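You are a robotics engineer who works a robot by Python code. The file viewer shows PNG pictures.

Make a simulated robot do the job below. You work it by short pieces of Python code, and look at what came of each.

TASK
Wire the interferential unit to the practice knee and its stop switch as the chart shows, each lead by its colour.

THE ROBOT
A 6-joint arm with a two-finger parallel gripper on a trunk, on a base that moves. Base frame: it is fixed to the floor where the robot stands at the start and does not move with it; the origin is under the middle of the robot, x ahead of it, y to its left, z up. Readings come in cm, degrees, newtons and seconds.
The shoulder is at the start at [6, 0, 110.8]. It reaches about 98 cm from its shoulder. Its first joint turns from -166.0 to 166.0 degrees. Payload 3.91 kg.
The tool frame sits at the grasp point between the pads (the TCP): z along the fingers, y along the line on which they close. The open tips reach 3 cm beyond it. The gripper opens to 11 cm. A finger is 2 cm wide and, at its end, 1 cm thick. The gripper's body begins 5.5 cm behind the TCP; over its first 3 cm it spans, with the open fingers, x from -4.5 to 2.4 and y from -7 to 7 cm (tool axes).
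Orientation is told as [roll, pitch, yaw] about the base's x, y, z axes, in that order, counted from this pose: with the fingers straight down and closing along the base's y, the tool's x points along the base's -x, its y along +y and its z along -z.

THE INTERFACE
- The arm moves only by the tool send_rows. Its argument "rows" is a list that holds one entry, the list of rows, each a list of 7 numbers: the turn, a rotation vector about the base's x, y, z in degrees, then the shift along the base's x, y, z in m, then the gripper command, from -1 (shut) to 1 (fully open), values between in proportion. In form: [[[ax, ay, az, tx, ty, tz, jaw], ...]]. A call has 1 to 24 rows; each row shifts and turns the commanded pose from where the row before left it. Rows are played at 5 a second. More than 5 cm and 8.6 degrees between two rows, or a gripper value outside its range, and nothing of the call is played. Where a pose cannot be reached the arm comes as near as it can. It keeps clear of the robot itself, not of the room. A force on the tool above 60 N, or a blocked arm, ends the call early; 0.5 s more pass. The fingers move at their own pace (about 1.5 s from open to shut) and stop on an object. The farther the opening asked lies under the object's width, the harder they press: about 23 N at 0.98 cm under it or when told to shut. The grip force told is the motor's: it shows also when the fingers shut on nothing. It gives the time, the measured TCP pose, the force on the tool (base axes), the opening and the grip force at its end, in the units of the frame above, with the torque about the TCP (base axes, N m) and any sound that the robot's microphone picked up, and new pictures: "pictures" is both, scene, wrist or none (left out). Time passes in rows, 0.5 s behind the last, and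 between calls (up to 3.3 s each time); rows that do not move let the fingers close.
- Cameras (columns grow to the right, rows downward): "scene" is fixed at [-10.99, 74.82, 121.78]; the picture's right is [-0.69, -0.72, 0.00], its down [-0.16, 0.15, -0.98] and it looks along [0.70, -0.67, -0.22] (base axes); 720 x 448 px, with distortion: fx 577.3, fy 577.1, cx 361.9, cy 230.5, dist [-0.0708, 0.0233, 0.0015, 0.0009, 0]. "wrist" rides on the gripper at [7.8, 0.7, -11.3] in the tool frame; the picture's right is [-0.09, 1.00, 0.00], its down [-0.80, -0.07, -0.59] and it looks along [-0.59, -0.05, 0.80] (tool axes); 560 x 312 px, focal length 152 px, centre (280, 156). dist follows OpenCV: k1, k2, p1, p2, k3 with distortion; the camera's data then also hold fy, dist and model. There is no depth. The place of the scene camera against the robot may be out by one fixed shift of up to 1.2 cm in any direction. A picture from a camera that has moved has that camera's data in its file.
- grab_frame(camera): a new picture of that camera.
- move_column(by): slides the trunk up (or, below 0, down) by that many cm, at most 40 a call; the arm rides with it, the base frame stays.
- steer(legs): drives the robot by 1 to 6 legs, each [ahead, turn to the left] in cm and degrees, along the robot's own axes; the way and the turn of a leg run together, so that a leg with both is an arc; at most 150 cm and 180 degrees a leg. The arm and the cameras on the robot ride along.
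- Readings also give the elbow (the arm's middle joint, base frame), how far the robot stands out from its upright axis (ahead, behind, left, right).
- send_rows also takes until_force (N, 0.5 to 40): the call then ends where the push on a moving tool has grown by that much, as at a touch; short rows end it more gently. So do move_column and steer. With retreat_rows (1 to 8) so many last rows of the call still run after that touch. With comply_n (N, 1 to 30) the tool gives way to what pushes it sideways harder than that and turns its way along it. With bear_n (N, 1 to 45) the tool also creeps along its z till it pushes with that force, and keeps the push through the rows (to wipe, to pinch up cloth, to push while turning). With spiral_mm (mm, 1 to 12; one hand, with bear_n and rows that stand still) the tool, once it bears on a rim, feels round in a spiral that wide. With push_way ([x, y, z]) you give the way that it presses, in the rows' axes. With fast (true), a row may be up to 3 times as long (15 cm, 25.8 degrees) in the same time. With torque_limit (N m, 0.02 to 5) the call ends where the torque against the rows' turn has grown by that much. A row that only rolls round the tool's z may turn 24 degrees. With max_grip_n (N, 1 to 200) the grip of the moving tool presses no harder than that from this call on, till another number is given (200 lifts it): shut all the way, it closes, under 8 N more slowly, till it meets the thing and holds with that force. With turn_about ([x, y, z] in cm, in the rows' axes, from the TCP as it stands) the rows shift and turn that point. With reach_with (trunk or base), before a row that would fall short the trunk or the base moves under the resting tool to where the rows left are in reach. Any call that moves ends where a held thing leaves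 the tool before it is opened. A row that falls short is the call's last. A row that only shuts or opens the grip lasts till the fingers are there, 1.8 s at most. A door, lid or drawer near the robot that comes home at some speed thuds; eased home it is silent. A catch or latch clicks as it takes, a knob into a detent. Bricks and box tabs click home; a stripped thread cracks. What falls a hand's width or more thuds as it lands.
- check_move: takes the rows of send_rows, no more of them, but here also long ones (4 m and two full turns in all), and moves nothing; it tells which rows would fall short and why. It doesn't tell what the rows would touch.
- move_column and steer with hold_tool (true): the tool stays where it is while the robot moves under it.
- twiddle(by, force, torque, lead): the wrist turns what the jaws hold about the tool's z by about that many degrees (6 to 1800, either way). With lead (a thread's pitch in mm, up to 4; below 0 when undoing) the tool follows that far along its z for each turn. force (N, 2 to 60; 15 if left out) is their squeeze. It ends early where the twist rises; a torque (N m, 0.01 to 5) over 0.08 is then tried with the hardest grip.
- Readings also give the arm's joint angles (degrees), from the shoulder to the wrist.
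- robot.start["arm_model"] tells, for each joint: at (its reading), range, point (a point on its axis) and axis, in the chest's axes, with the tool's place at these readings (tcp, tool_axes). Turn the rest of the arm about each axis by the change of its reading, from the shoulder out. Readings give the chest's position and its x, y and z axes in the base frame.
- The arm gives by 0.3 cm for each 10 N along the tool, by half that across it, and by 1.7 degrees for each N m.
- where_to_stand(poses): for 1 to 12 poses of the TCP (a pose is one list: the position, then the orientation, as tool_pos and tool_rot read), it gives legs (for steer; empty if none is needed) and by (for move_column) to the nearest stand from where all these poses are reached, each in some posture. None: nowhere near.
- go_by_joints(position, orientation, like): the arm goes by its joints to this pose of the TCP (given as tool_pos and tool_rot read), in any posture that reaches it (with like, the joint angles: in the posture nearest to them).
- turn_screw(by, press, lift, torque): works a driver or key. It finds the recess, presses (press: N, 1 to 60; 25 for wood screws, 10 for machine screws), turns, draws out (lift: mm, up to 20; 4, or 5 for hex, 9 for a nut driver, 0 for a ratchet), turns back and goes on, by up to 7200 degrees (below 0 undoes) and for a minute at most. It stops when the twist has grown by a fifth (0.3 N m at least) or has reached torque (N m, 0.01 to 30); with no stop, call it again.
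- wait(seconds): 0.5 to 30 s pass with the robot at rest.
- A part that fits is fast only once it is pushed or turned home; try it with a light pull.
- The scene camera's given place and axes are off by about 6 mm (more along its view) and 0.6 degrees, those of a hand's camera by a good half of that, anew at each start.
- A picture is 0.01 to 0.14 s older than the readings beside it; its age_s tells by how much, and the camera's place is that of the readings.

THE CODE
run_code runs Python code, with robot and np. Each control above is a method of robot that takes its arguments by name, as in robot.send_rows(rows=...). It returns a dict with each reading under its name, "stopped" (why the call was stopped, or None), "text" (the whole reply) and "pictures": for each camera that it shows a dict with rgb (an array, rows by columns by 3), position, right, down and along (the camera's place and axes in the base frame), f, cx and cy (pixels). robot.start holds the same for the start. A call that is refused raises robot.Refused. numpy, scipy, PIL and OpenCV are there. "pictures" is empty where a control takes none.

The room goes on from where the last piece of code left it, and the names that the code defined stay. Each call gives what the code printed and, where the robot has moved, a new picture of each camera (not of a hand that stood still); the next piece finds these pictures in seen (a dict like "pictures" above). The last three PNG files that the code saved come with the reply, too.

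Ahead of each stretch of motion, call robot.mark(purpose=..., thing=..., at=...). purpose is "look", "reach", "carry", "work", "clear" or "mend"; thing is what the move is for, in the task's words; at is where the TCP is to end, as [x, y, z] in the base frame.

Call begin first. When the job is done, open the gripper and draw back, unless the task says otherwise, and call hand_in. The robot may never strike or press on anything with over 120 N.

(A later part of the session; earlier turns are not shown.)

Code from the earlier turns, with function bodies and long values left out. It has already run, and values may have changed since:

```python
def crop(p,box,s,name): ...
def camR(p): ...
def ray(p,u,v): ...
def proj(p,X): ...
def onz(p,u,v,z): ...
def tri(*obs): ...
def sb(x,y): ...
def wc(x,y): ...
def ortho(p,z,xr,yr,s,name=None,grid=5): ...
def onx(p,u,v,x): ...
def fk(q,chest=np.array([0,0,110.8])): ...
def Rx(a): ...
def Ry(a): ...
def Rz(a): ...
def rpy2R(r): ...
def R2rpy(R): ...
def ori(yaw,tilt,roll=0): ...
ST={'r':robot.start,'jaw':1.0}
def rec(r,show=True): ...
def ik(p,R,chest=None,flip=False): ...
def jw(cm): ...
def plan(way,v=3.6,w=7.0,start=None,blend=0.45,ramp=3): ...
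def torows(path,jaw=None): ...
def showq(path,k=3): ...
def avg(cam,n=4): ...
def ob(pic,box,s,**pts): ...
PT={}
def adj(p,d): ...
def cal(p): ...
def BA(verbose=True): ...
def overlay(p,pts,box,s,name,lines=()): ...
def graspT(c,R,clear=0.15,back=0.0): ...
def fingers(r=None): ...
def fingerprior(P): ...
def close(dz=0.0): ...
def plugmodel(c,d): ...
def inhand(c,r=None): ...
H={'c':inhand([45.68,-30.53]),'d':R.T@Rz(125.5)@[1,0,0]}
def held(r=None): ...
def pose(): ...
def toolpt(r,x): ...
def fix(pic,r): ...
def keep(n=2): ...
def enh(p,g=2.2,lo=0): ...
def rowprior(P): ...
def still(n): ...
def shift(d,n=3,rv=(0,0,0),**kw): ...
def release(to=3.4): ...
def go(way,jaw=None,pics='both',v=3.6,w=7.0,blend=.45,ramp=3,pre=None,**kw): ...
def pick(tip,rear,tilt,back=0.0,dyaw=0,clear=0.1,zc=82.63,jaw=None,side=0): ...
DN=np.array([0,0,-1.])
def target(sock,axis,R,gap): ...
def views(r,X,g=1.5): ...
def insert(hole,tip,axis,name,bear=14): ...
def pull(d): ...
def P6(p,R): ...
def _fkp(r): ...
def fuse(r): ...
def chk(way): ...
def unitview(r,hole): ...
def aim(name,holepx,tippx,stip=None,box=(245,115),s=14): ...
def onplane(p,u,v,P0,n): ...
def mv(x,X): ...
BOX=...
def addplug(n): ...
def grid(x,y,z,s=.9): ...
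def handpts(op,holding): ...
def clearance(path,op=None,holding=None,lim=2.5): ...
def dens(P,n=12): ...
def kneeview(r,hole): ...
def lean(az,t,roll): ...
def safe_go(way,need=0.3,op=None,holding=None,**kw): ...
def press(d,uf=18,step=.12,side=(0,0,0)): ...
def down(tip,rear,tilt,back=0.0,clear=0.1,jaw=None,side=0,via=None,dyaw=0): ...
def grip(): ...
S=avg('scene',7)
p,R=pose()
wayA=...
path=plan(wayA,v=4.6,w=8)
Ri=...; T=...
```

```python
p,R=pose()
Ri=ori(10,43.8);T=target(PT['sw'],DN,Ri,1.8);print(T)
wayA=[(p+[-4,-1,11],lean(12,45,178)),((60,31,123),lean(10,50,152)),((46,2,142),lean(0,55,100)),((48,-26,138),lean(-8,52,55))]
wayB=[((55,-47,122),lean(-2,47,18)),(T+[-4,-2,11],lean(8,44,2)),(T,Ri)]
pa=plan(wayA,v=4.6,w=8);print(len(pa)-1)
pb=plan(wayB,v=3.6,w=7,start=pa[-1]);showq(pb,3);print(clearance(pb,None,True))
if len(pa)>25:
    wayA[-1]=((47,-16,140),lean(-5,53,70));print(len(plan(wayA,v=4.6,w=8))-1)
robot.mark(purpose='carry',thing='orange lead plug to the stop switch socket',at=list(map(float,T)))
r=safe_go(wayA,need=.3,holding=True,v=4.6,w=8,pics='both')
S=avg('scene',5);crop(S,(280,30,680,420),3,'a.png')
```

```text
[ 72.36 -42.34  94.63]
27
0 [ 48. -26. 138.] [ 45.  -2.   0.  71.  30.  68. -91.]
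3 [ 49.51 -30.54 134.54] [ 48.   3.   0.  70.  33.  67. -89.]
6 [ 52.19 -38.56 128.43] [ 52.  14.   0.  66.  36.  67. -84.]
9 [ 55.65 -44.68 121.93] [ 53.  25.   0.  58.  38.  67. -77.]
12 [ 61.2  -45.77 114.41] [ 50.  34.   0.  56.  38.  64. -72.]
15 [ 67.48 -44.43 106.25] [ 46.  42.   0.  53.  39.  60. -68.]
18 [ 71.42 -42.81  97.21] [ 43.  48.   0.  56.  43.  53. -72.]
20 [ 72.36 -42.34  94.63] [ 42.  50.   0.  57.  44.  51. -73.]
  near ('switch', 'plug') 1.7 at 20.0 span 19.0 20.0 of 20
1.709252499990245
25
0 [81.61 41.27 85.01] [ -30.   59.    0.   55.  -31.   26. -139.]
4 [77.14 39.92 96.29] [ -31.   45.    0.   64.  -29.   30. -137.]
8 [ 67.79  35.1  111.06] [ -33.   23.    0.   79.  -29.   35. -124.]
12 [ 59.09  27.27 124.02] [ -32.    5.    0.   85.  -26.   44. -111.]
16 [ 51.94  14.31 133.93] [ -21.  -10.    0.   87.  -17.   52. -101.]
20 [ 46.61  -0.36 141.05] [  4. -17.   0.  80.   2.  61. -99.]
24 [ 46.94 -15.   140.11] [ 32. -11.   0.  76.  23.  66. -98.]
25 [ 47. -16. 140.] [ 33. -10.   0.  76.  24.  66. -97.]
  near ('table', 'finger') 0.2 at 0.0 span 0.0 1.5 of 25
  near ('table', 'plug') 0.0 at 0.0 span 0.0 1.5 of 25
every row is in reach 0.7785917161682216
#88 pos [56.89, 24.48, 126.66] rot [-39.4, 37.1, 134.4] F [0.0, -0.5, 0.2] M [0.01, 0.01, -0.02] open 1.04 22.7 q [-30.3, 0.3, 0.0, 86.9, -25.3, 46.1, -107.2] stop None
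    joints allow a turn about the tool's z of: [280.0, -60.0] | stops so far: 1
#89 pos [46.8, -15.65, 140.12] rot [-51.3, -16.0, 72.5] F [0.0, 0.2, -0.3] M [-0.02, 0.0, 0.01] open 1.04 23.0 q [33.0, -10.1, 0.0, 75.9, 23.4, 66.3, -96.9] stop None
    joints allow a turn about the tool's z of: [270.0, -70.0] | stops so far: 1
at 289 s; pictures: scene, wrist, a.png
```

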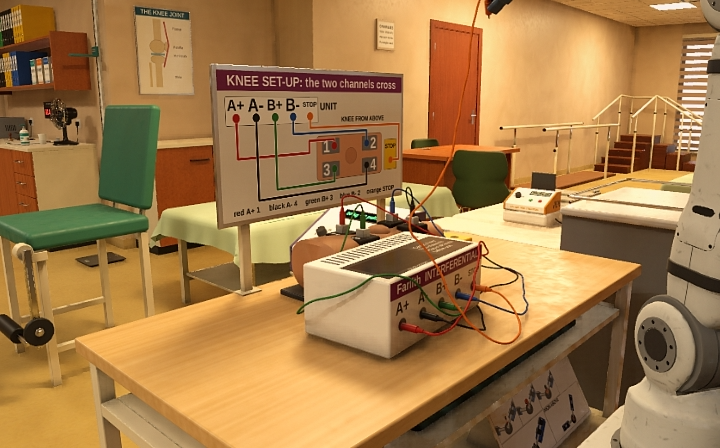

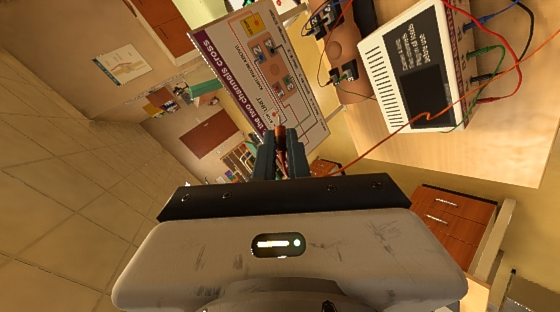

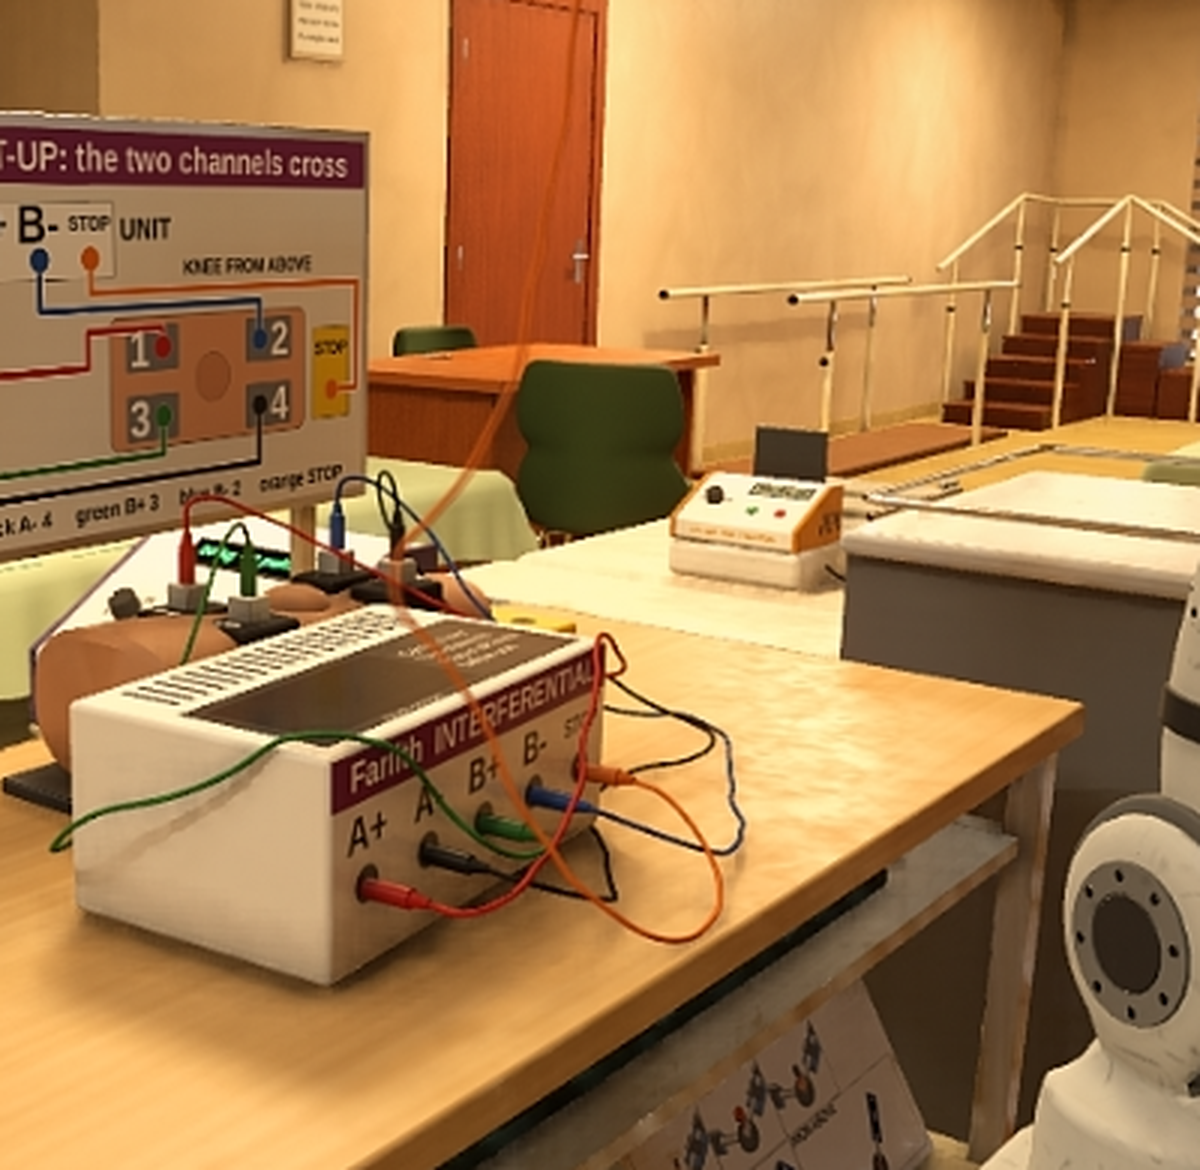

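```python
wayB=[((50,-36,134),lean(-6,50,42)),((57,-50,119),lean(0,46,14)),(T+[-3.5,-2,10],lean(8,44,2)),(T,Ri)]
for v in (3.6,3.8,4.0,4.2):
    n=len(plan(wayB,v=v,w=7.5))-1
    if n<=24:break
print(v,n)
r=safe_go(wayB,need=.5,holding=True,v=v,w=7.5,pics='both')
if r: W=kneeview(r,PT['sw'])
```

```text
3.6 23
0 [ 46.81 -15.69 140.16] [ 33. -10.   0.  76.  23.  66. -97.]
4 [ 48.25 -24.88 137.37] [ 44.  -2.   0.  72.  31.  68. -95.]
8 [ 51.08 -37.33 131.65] [ 52.  13.   0.  62.  36.  70. -87.]
12 [ 55.64 -46.55 122.19] [ 55.  29.   0.  53.  38.  70. -77.]
16 [ 62.94 -47.17 111.81] [ 50.  39.   0.  51.  39.  65. -70.]
20 [ 70.37 -43.48 100.31] [ 44.  47.   0.  55.  41.  56. -70.]
23 [ 72.36 -42.34  94.63] [ 42.  50.   0.  57.  44.  51. -73.]
  near ('switch', 'plug') 1.7 at 23.0 span 22.0 23.0 of 23
every row is in reach 1.709252499990245
#90 pos [72.22, -42.61, 94.45] rot [0.0, -43.9, 9.7] F [-0.3, 0.3, 0.0] M [0.01, 0.01, 0.01] open 1.05 23.3 q [42.3, 50.5, 0.0, 56.4, 43.8, 51.4, -72.8] stop None
    joints allow a turn about the tool's z of: [240.0, -100.0] | stops so far: 1
w44
at 294 s; pictures: scene, wrist, a.png, b.png, c.png
```

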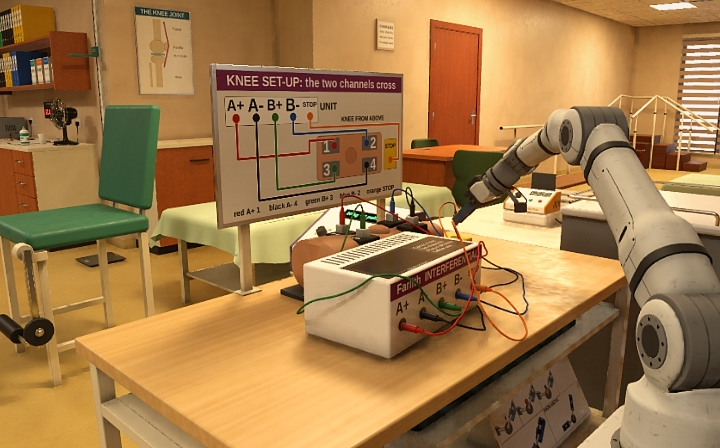

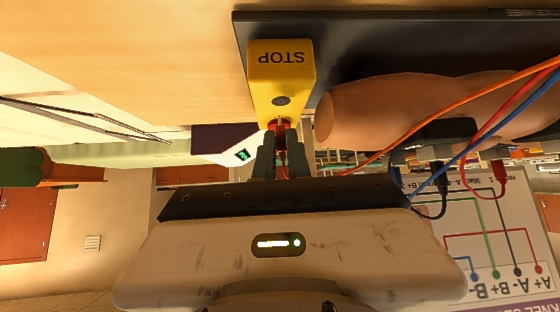

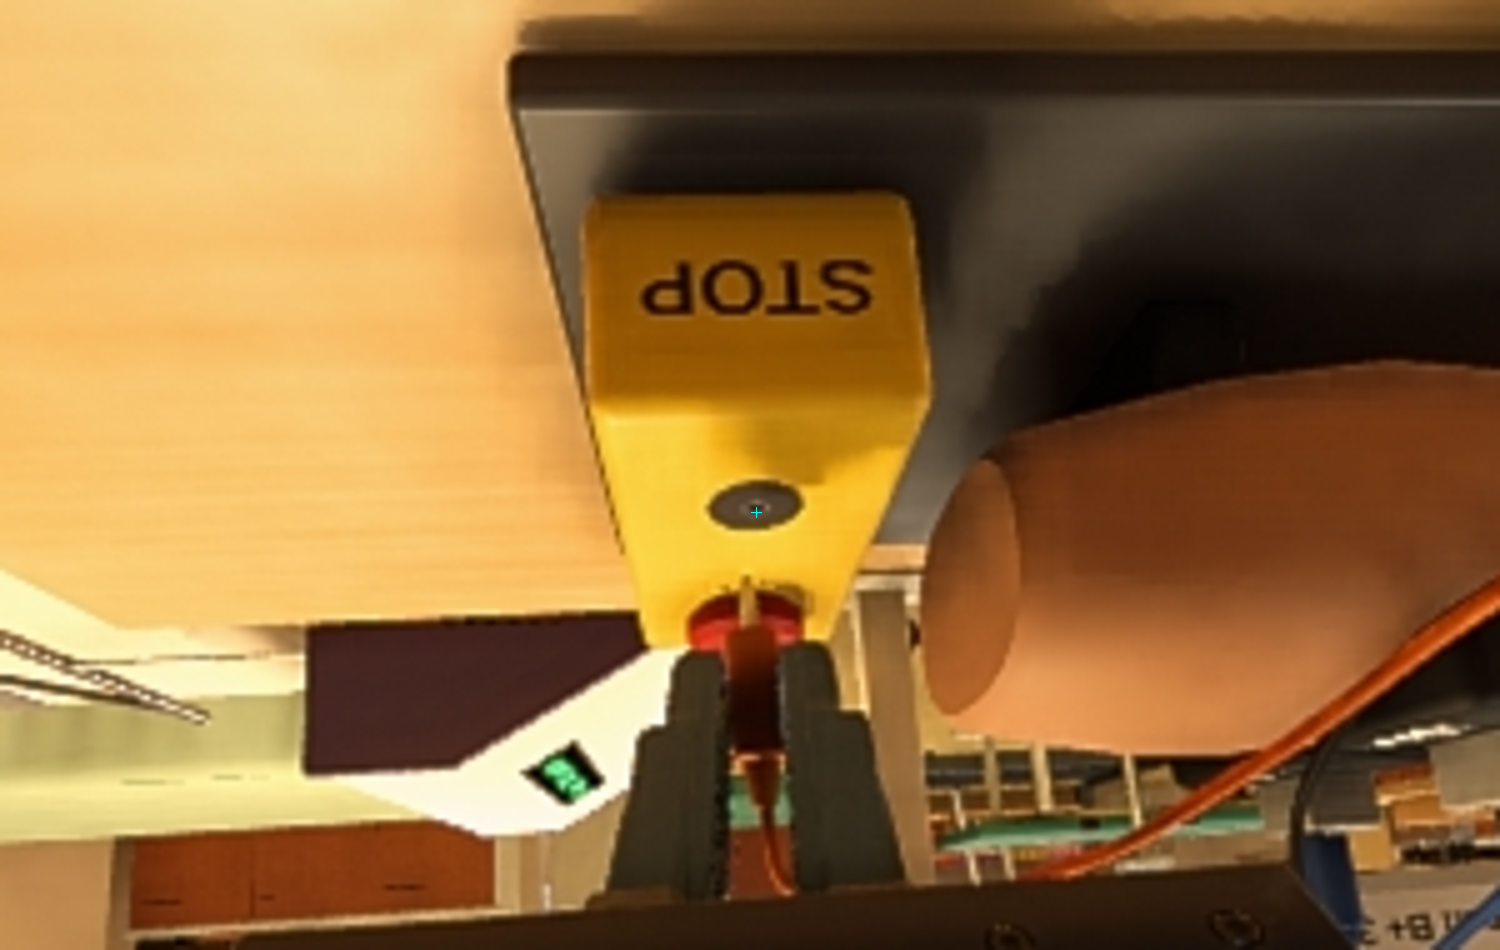

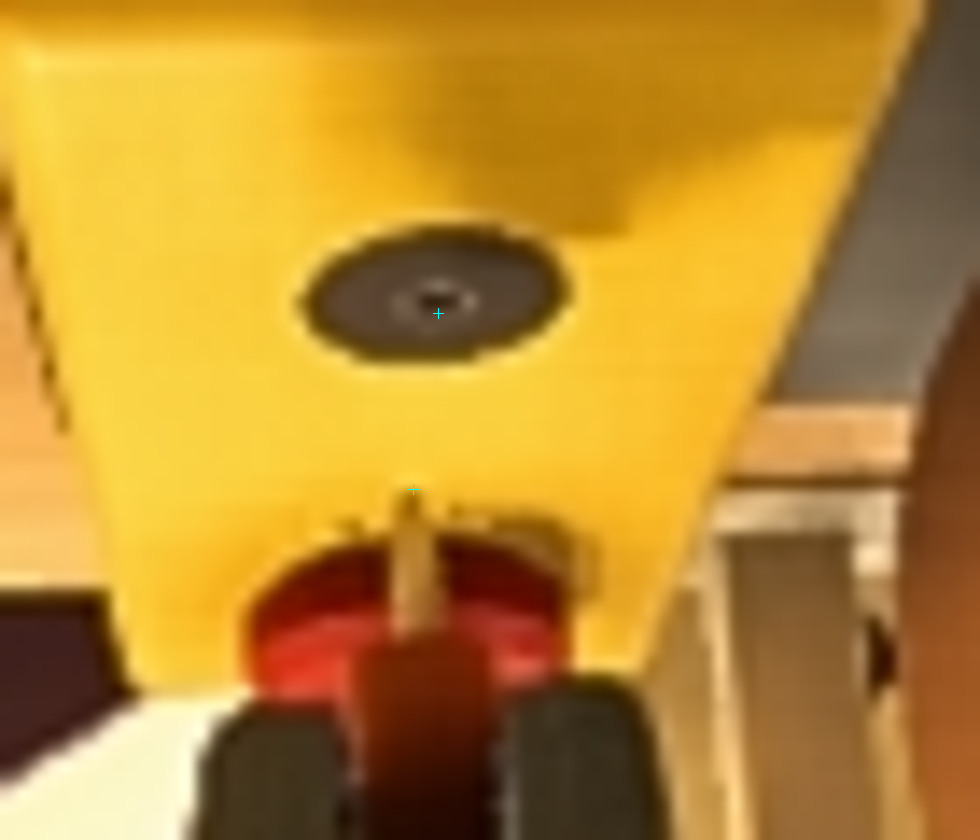

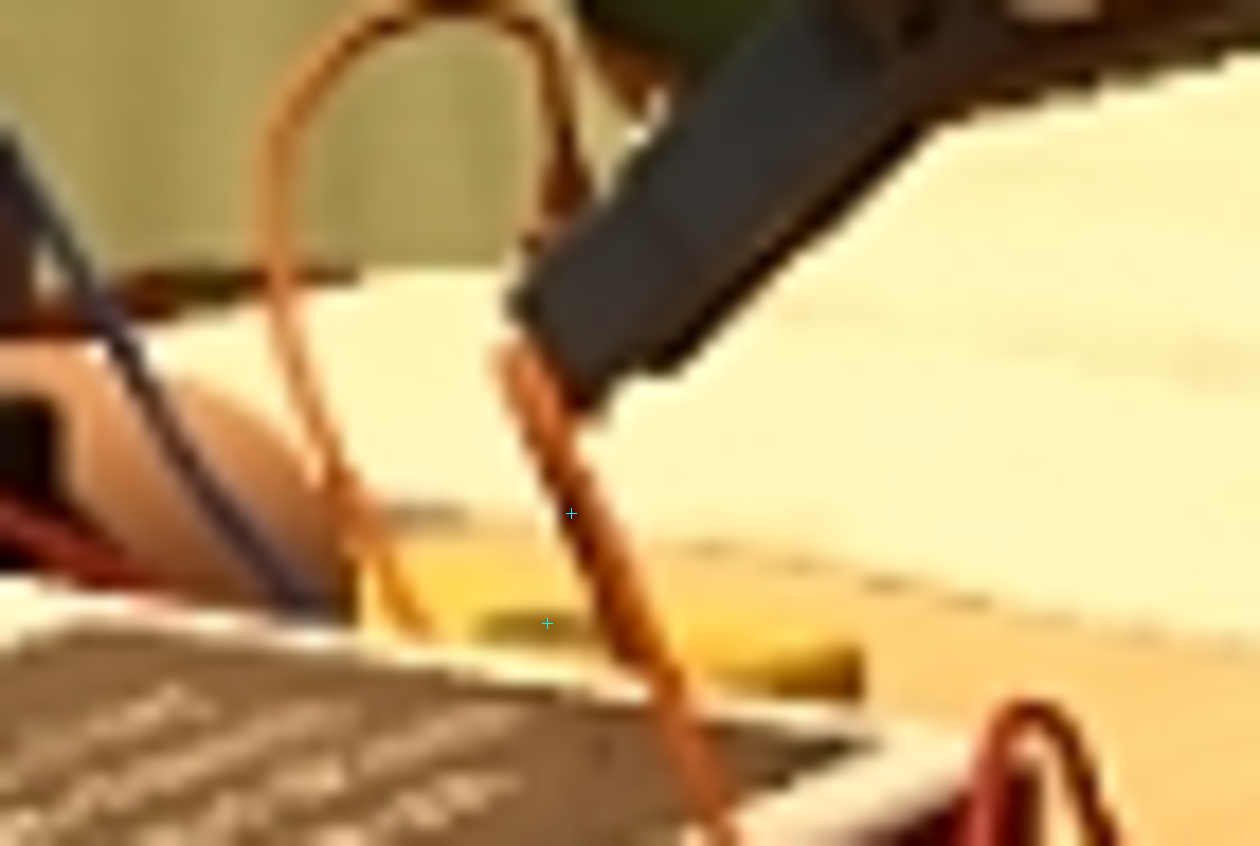

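```python
h,t=aim('sw',(437,300),(412,492),box=(250,80))
r=insert(h,t,DN,'orange plug into the stop switch socket',bear=13)
print(r.get('heard'))
```

```text
model [ 74.57 -41.96  88.02] [ 74.53 -42.27  89.68] [ 0.04  0.31 -1.66]
#91 pos [72.57, -42.2, 92.94] rot [0.0, -43.9, 9.8] F [0.3, -0.3, 0.0] M [-0.02, 0.02, 0.03] open 1.04 23.0 q [42.0, 51.0, 0.0, 57.6, 44.7, 49.9, -74.1] stop None
    joints allow a turn about the tool's z of: [240.0, -90.0] | stops so far: 1
#92 pos [72.04, -42.46, 91.11] rot [0.6, -48.0, 10.1] F [-1.4, 2.6, 1.6] M [0.12, 0.02, 0.04] open 1.1 22.9 q [43.1, 51.3, 0.0, 61.8, 53.5, 47.8, -83.5] stop stopped in row 10: it sank and bears again, or is held from two sides; the commanded pose is now the measured one
    mean force: [-0.23, 0.34, 7.33] | joints allow a turn about the tool's z of: [250.0, -90.0] | the tool went since the first touch: [-0.44, -0.12, -1.6] | heard: snap | stops so far: 1 | stopped in row 10: it sank and bears again, or is held from two sides; the commanded pose is now the measured one
tip-hole [ 0.05  0.02 -1.45] depth 1.4545108598365744
snap
at 303 s; pictures: scene, wrist, a.png, b.png
```

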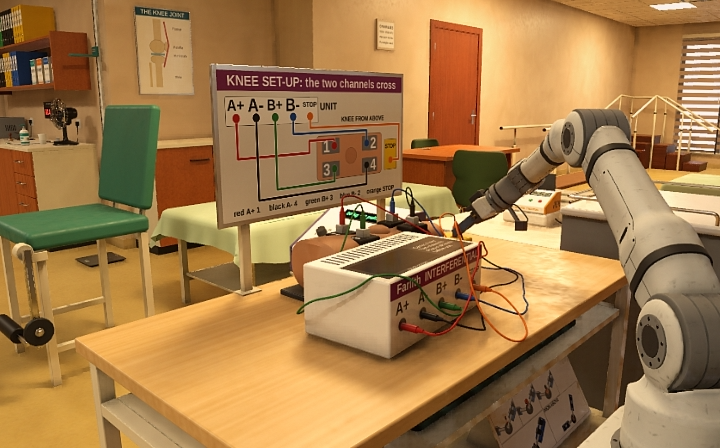

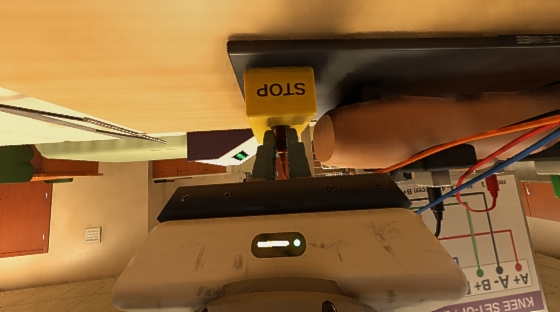

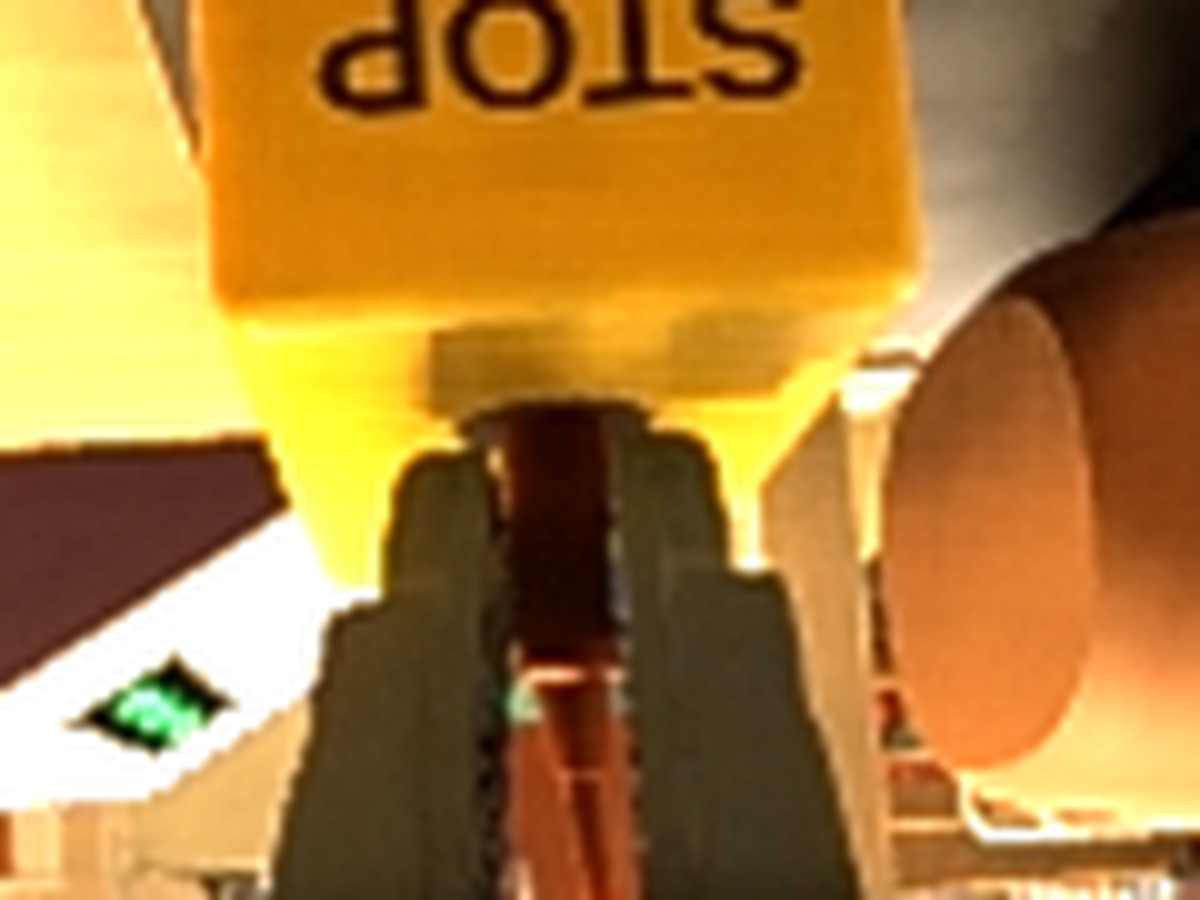

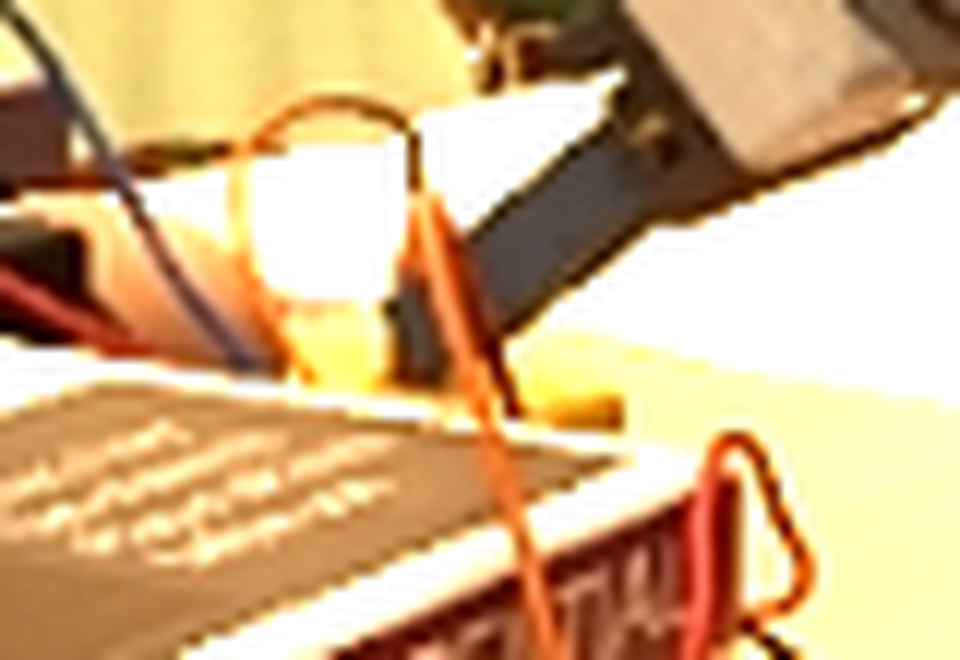

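```python
r=pull(.24)
W=keep(4);crop(enh(W,1.4),(200,30,560,230),4,'a.png')
```

```text
#93 pos [72.06, -42.46, 91.12] rot [0.8, -47.8, 10.0] F [-2.1, 1.5, -0.4] M [0.07, 0.09, 0.09] open 1.1 22.9 q [43.1, 51.3, 0.0, 61.6, 53.1, 48.0, -83.0] stop None
    mean force: [-2.19, 1.53, -0.89] | joints allow a turn about the tool's z of: [250.0, -90.0] | stops so far: 1
pull N 0.89 depth 1.4367340013144343
w45
at 304 s; pictures: scene, wrist, a.png
```

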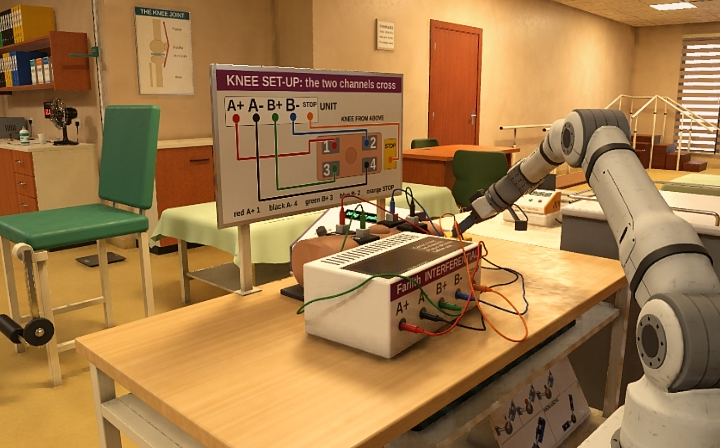

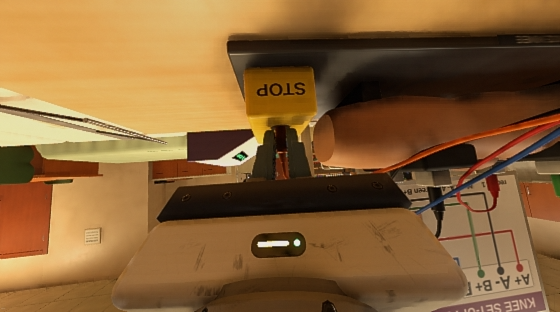

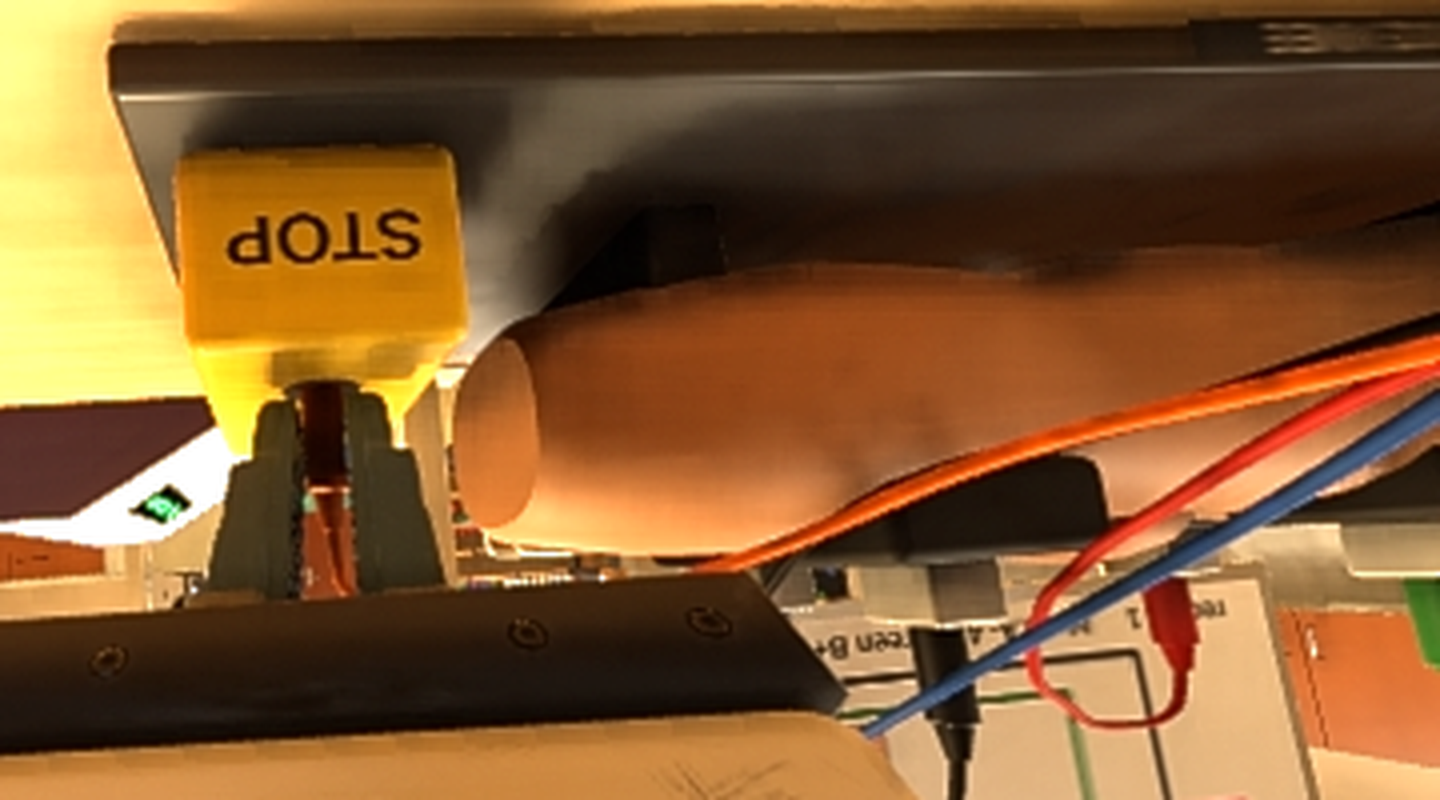

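```python
r=pull(.08)
F=np.array(r['mean force'])@DN;dep=(toolpt(r,H['tip'])-H['hole'])@DN
if F>1.8 and dep>1.35 and not r.get('heard'):
    p,R=pose()
    way=[(p+[-5,-1,5.5],ori(10,47)),(p+[-12,-3,14],ori(14,43)),((50,-40,116),ori(28,36))]
    robot.mark(purpose='clear',thing='orange plug in the stop switch',at=[50.,-40.,116.])
    r=safe_go(way,need=.1,op=2.4,holding=False,pre=2.4,jaw=jw(7),v=3.2,pics='both')
    if r:
        W=keep(5);S=avg('scene',7)
        crop(enh(W,1.2),(170,0,530,190),4,'a.png')
        crop(S,(280,170,540,370),6,'b.png')
```

```text
#94 pos [72.08, -42.46, 91.13] rot [1.0, -47.6, 10.0] F [-2.1, 2.4, -3.6] M [0.02, 0.21, 0.04] open 1.1 22.5 q [43.0, 51.3, 0.0, 61.4, 52.7, 48.1, -82.6] stop None
    mean force: [-2.57, 1.57, -3.72] | joints allow a turn about the tool's z of: [250.0, -90.0] | stops so far: 1
pull N 3.72 depth 1.4106918175162804
0 [ 72.06 -42.44  91.15] [ 43.  51.   0.  62.  53.  48. -83.]
4 [ 66.67 -43.59  97.17] [ 47.  43.   0.  67.  50.  52. -82.]
8 [ 59.06 -44.59 106.18] [ 52.  35.   0.  65.  42.  67. -80.]
12 [ 51.54 -40.84 114.34] [ 55.  27.   0.  65.  37.  83. -83.]
14 [ 50. -40. 116.] [ 55.  25.   0.  64.  36.  86. -84.]
  near ('knee', 'finger') 2.3 at 0.0 span 0.0 1.75 of 14
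  near ('switch', 'finger') 0.2 at 0.0 span 0.0 2.25 of 14
every row is in reach 0.5550178108140669
#95 pos [50.05, -40.07, 116.36] rot [-0.2, -36.4, 28.2] F [0.3, -0.2, -0.4] M [0.01, 0.0, 0.0] open 7.01 0.2 q [55.4, 25.5, 0.0, 63.4, 36.2, 86.4, -83.5] stop None
    joints allow a turn about the tool's z of: [250.0, -80.0] | stops so far: 1
w46
at 309 s; pictures: scene, wrist, a.png, b.png
```

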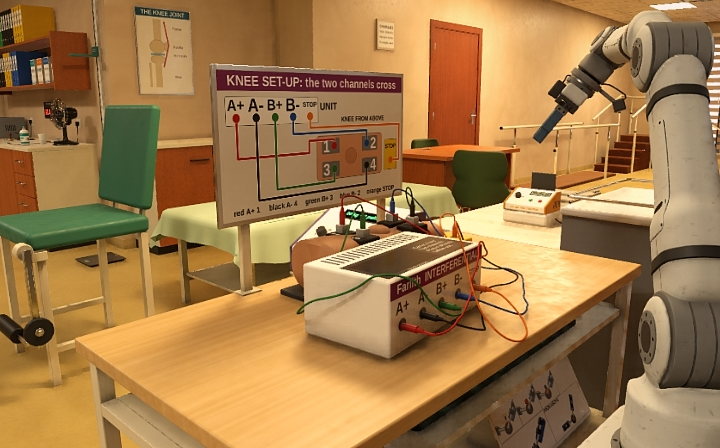

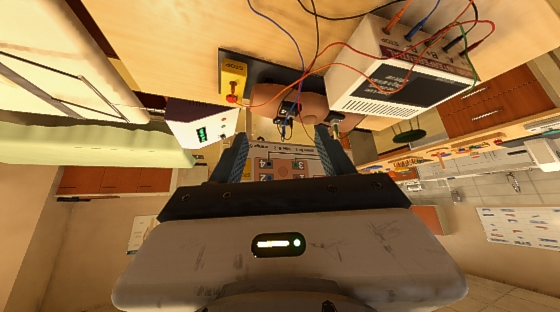

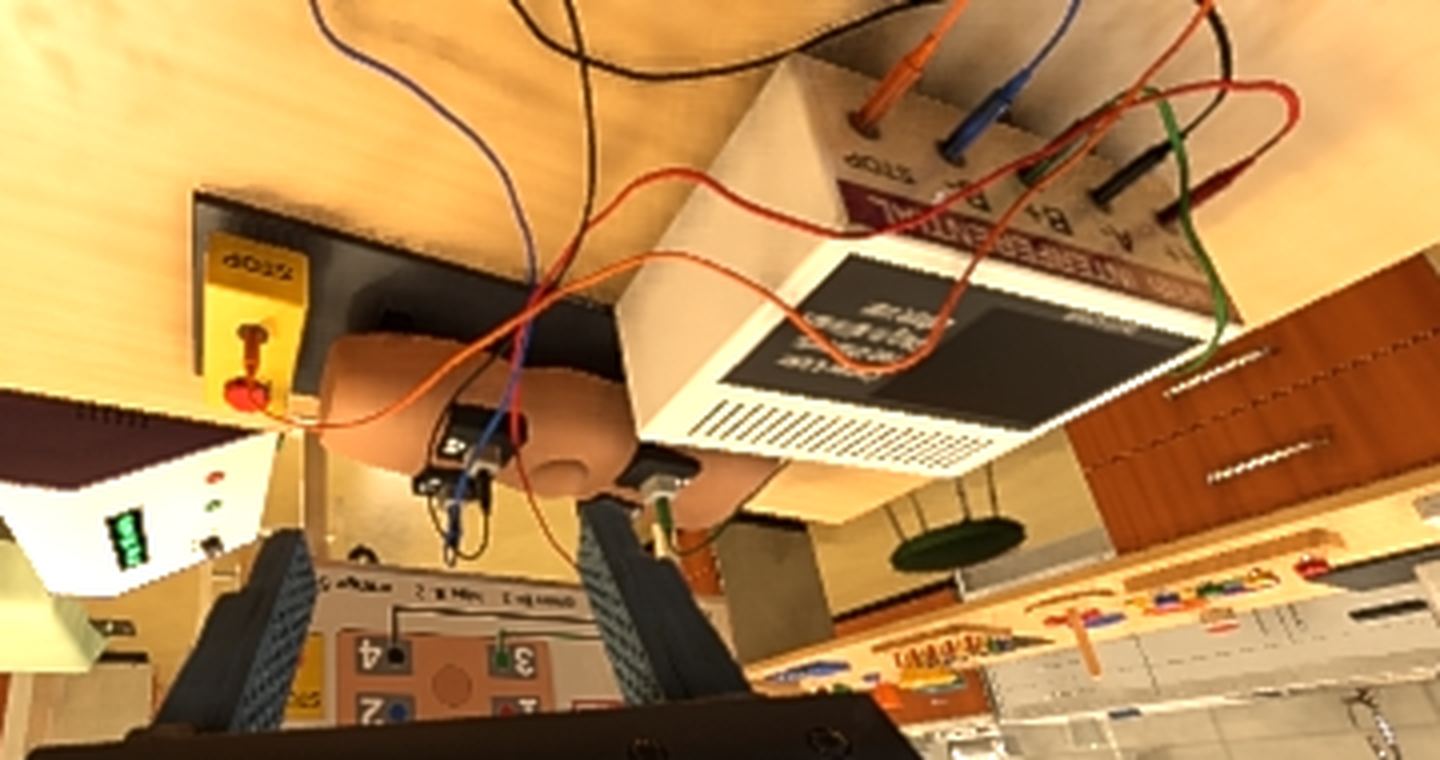

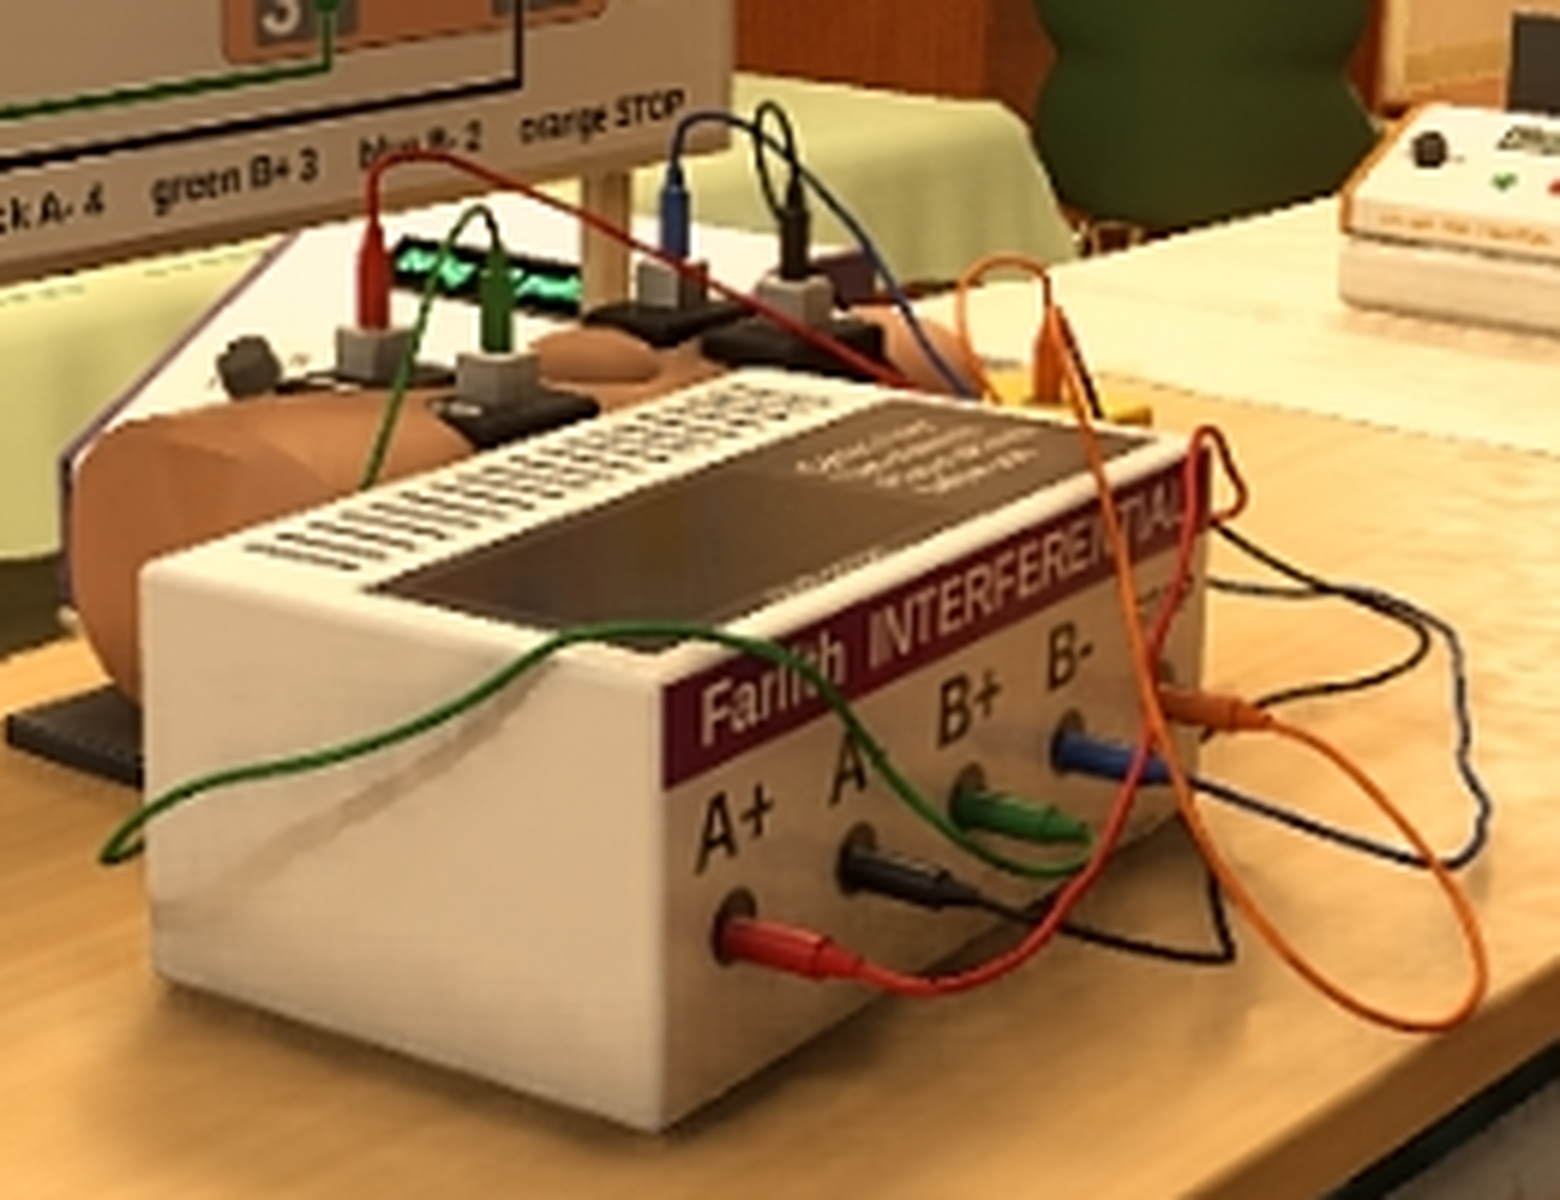

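```python
W=avg('wrist',11);S=avg('scene',11)
crop(enh(W,1.5),(370,0,500,70),12,'a.png')
crop(enh(S,1.3),(390,275,510,340),13,'b.png')
crop(enh(S,1.1),(325,190,480,250),10,'c.png')
```

```text
at 309 s; pictures: a.png, b.png, c.png
```

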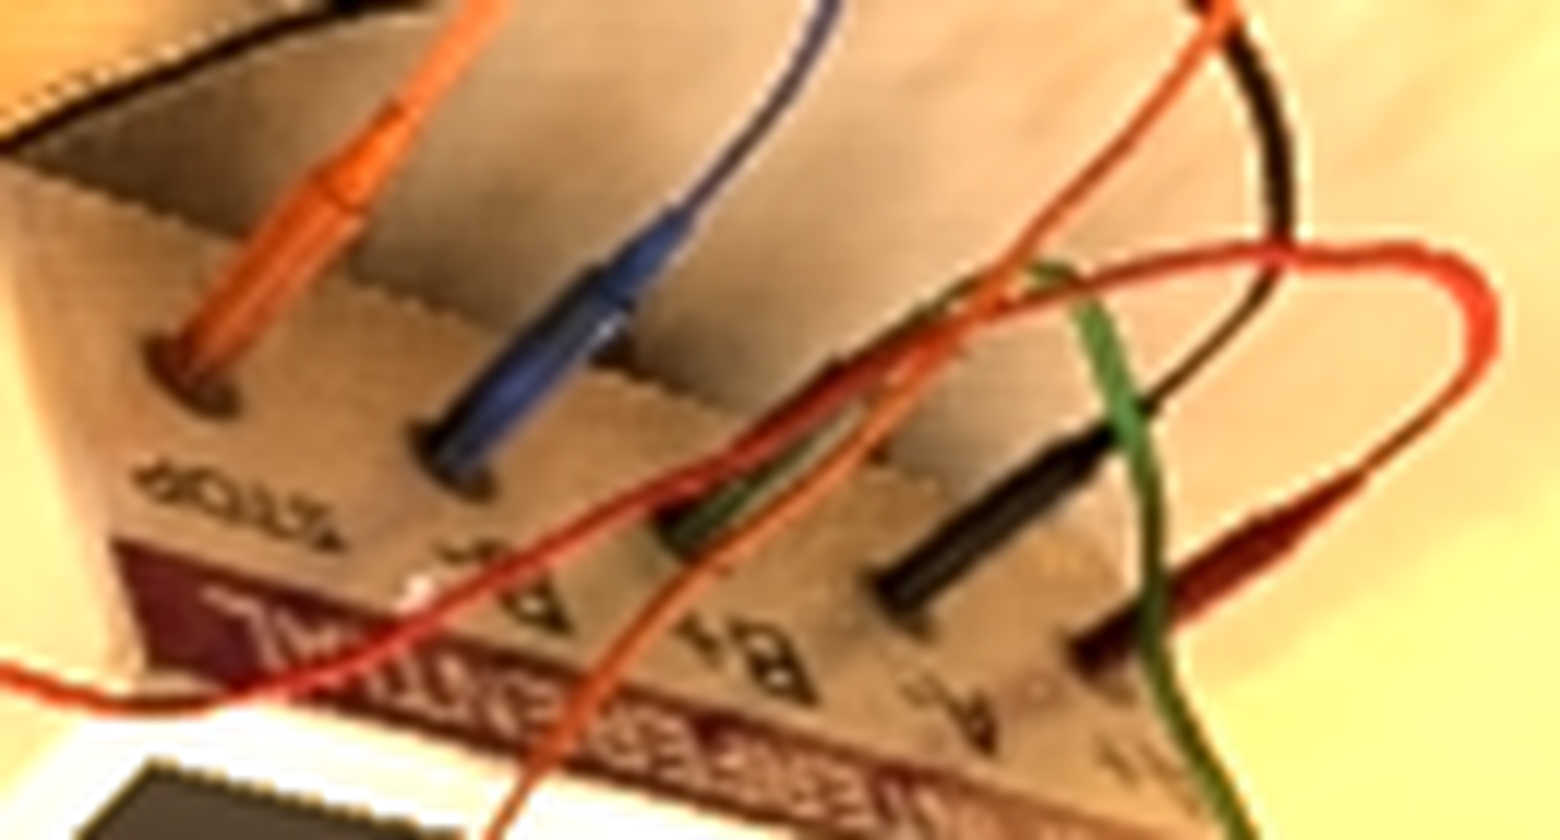

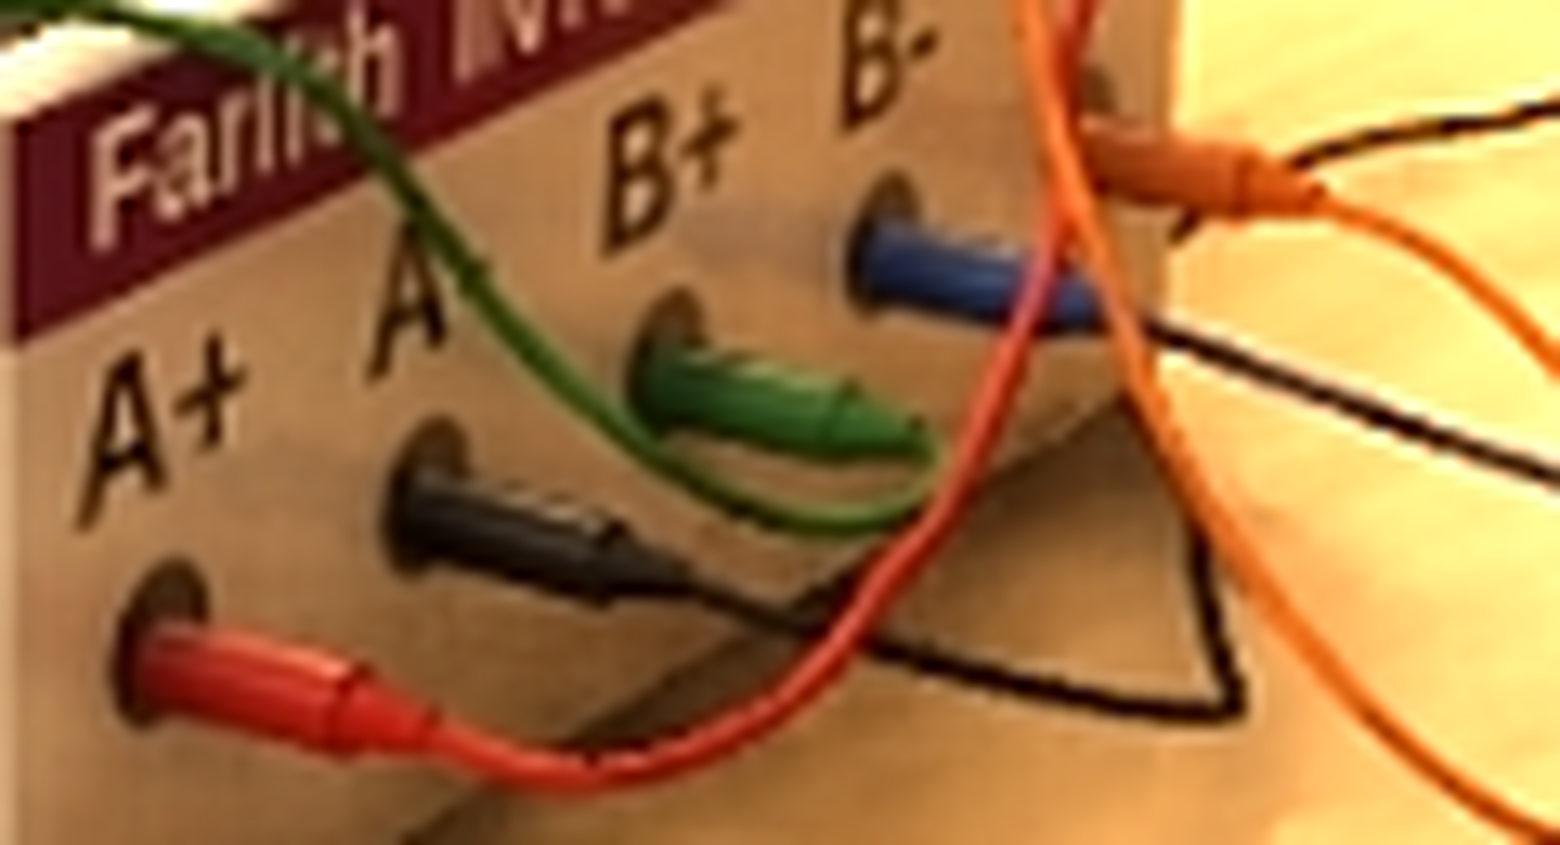

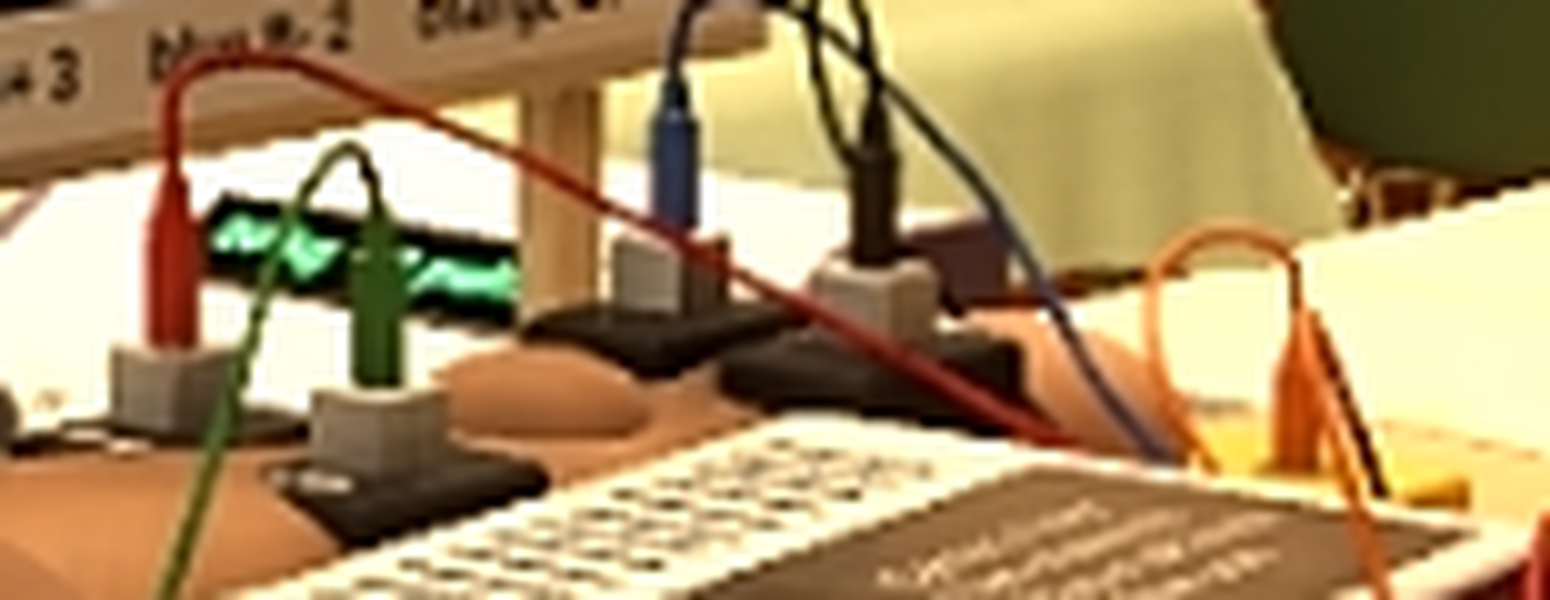

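Request:
hand_in()

```text
Handed in.
```

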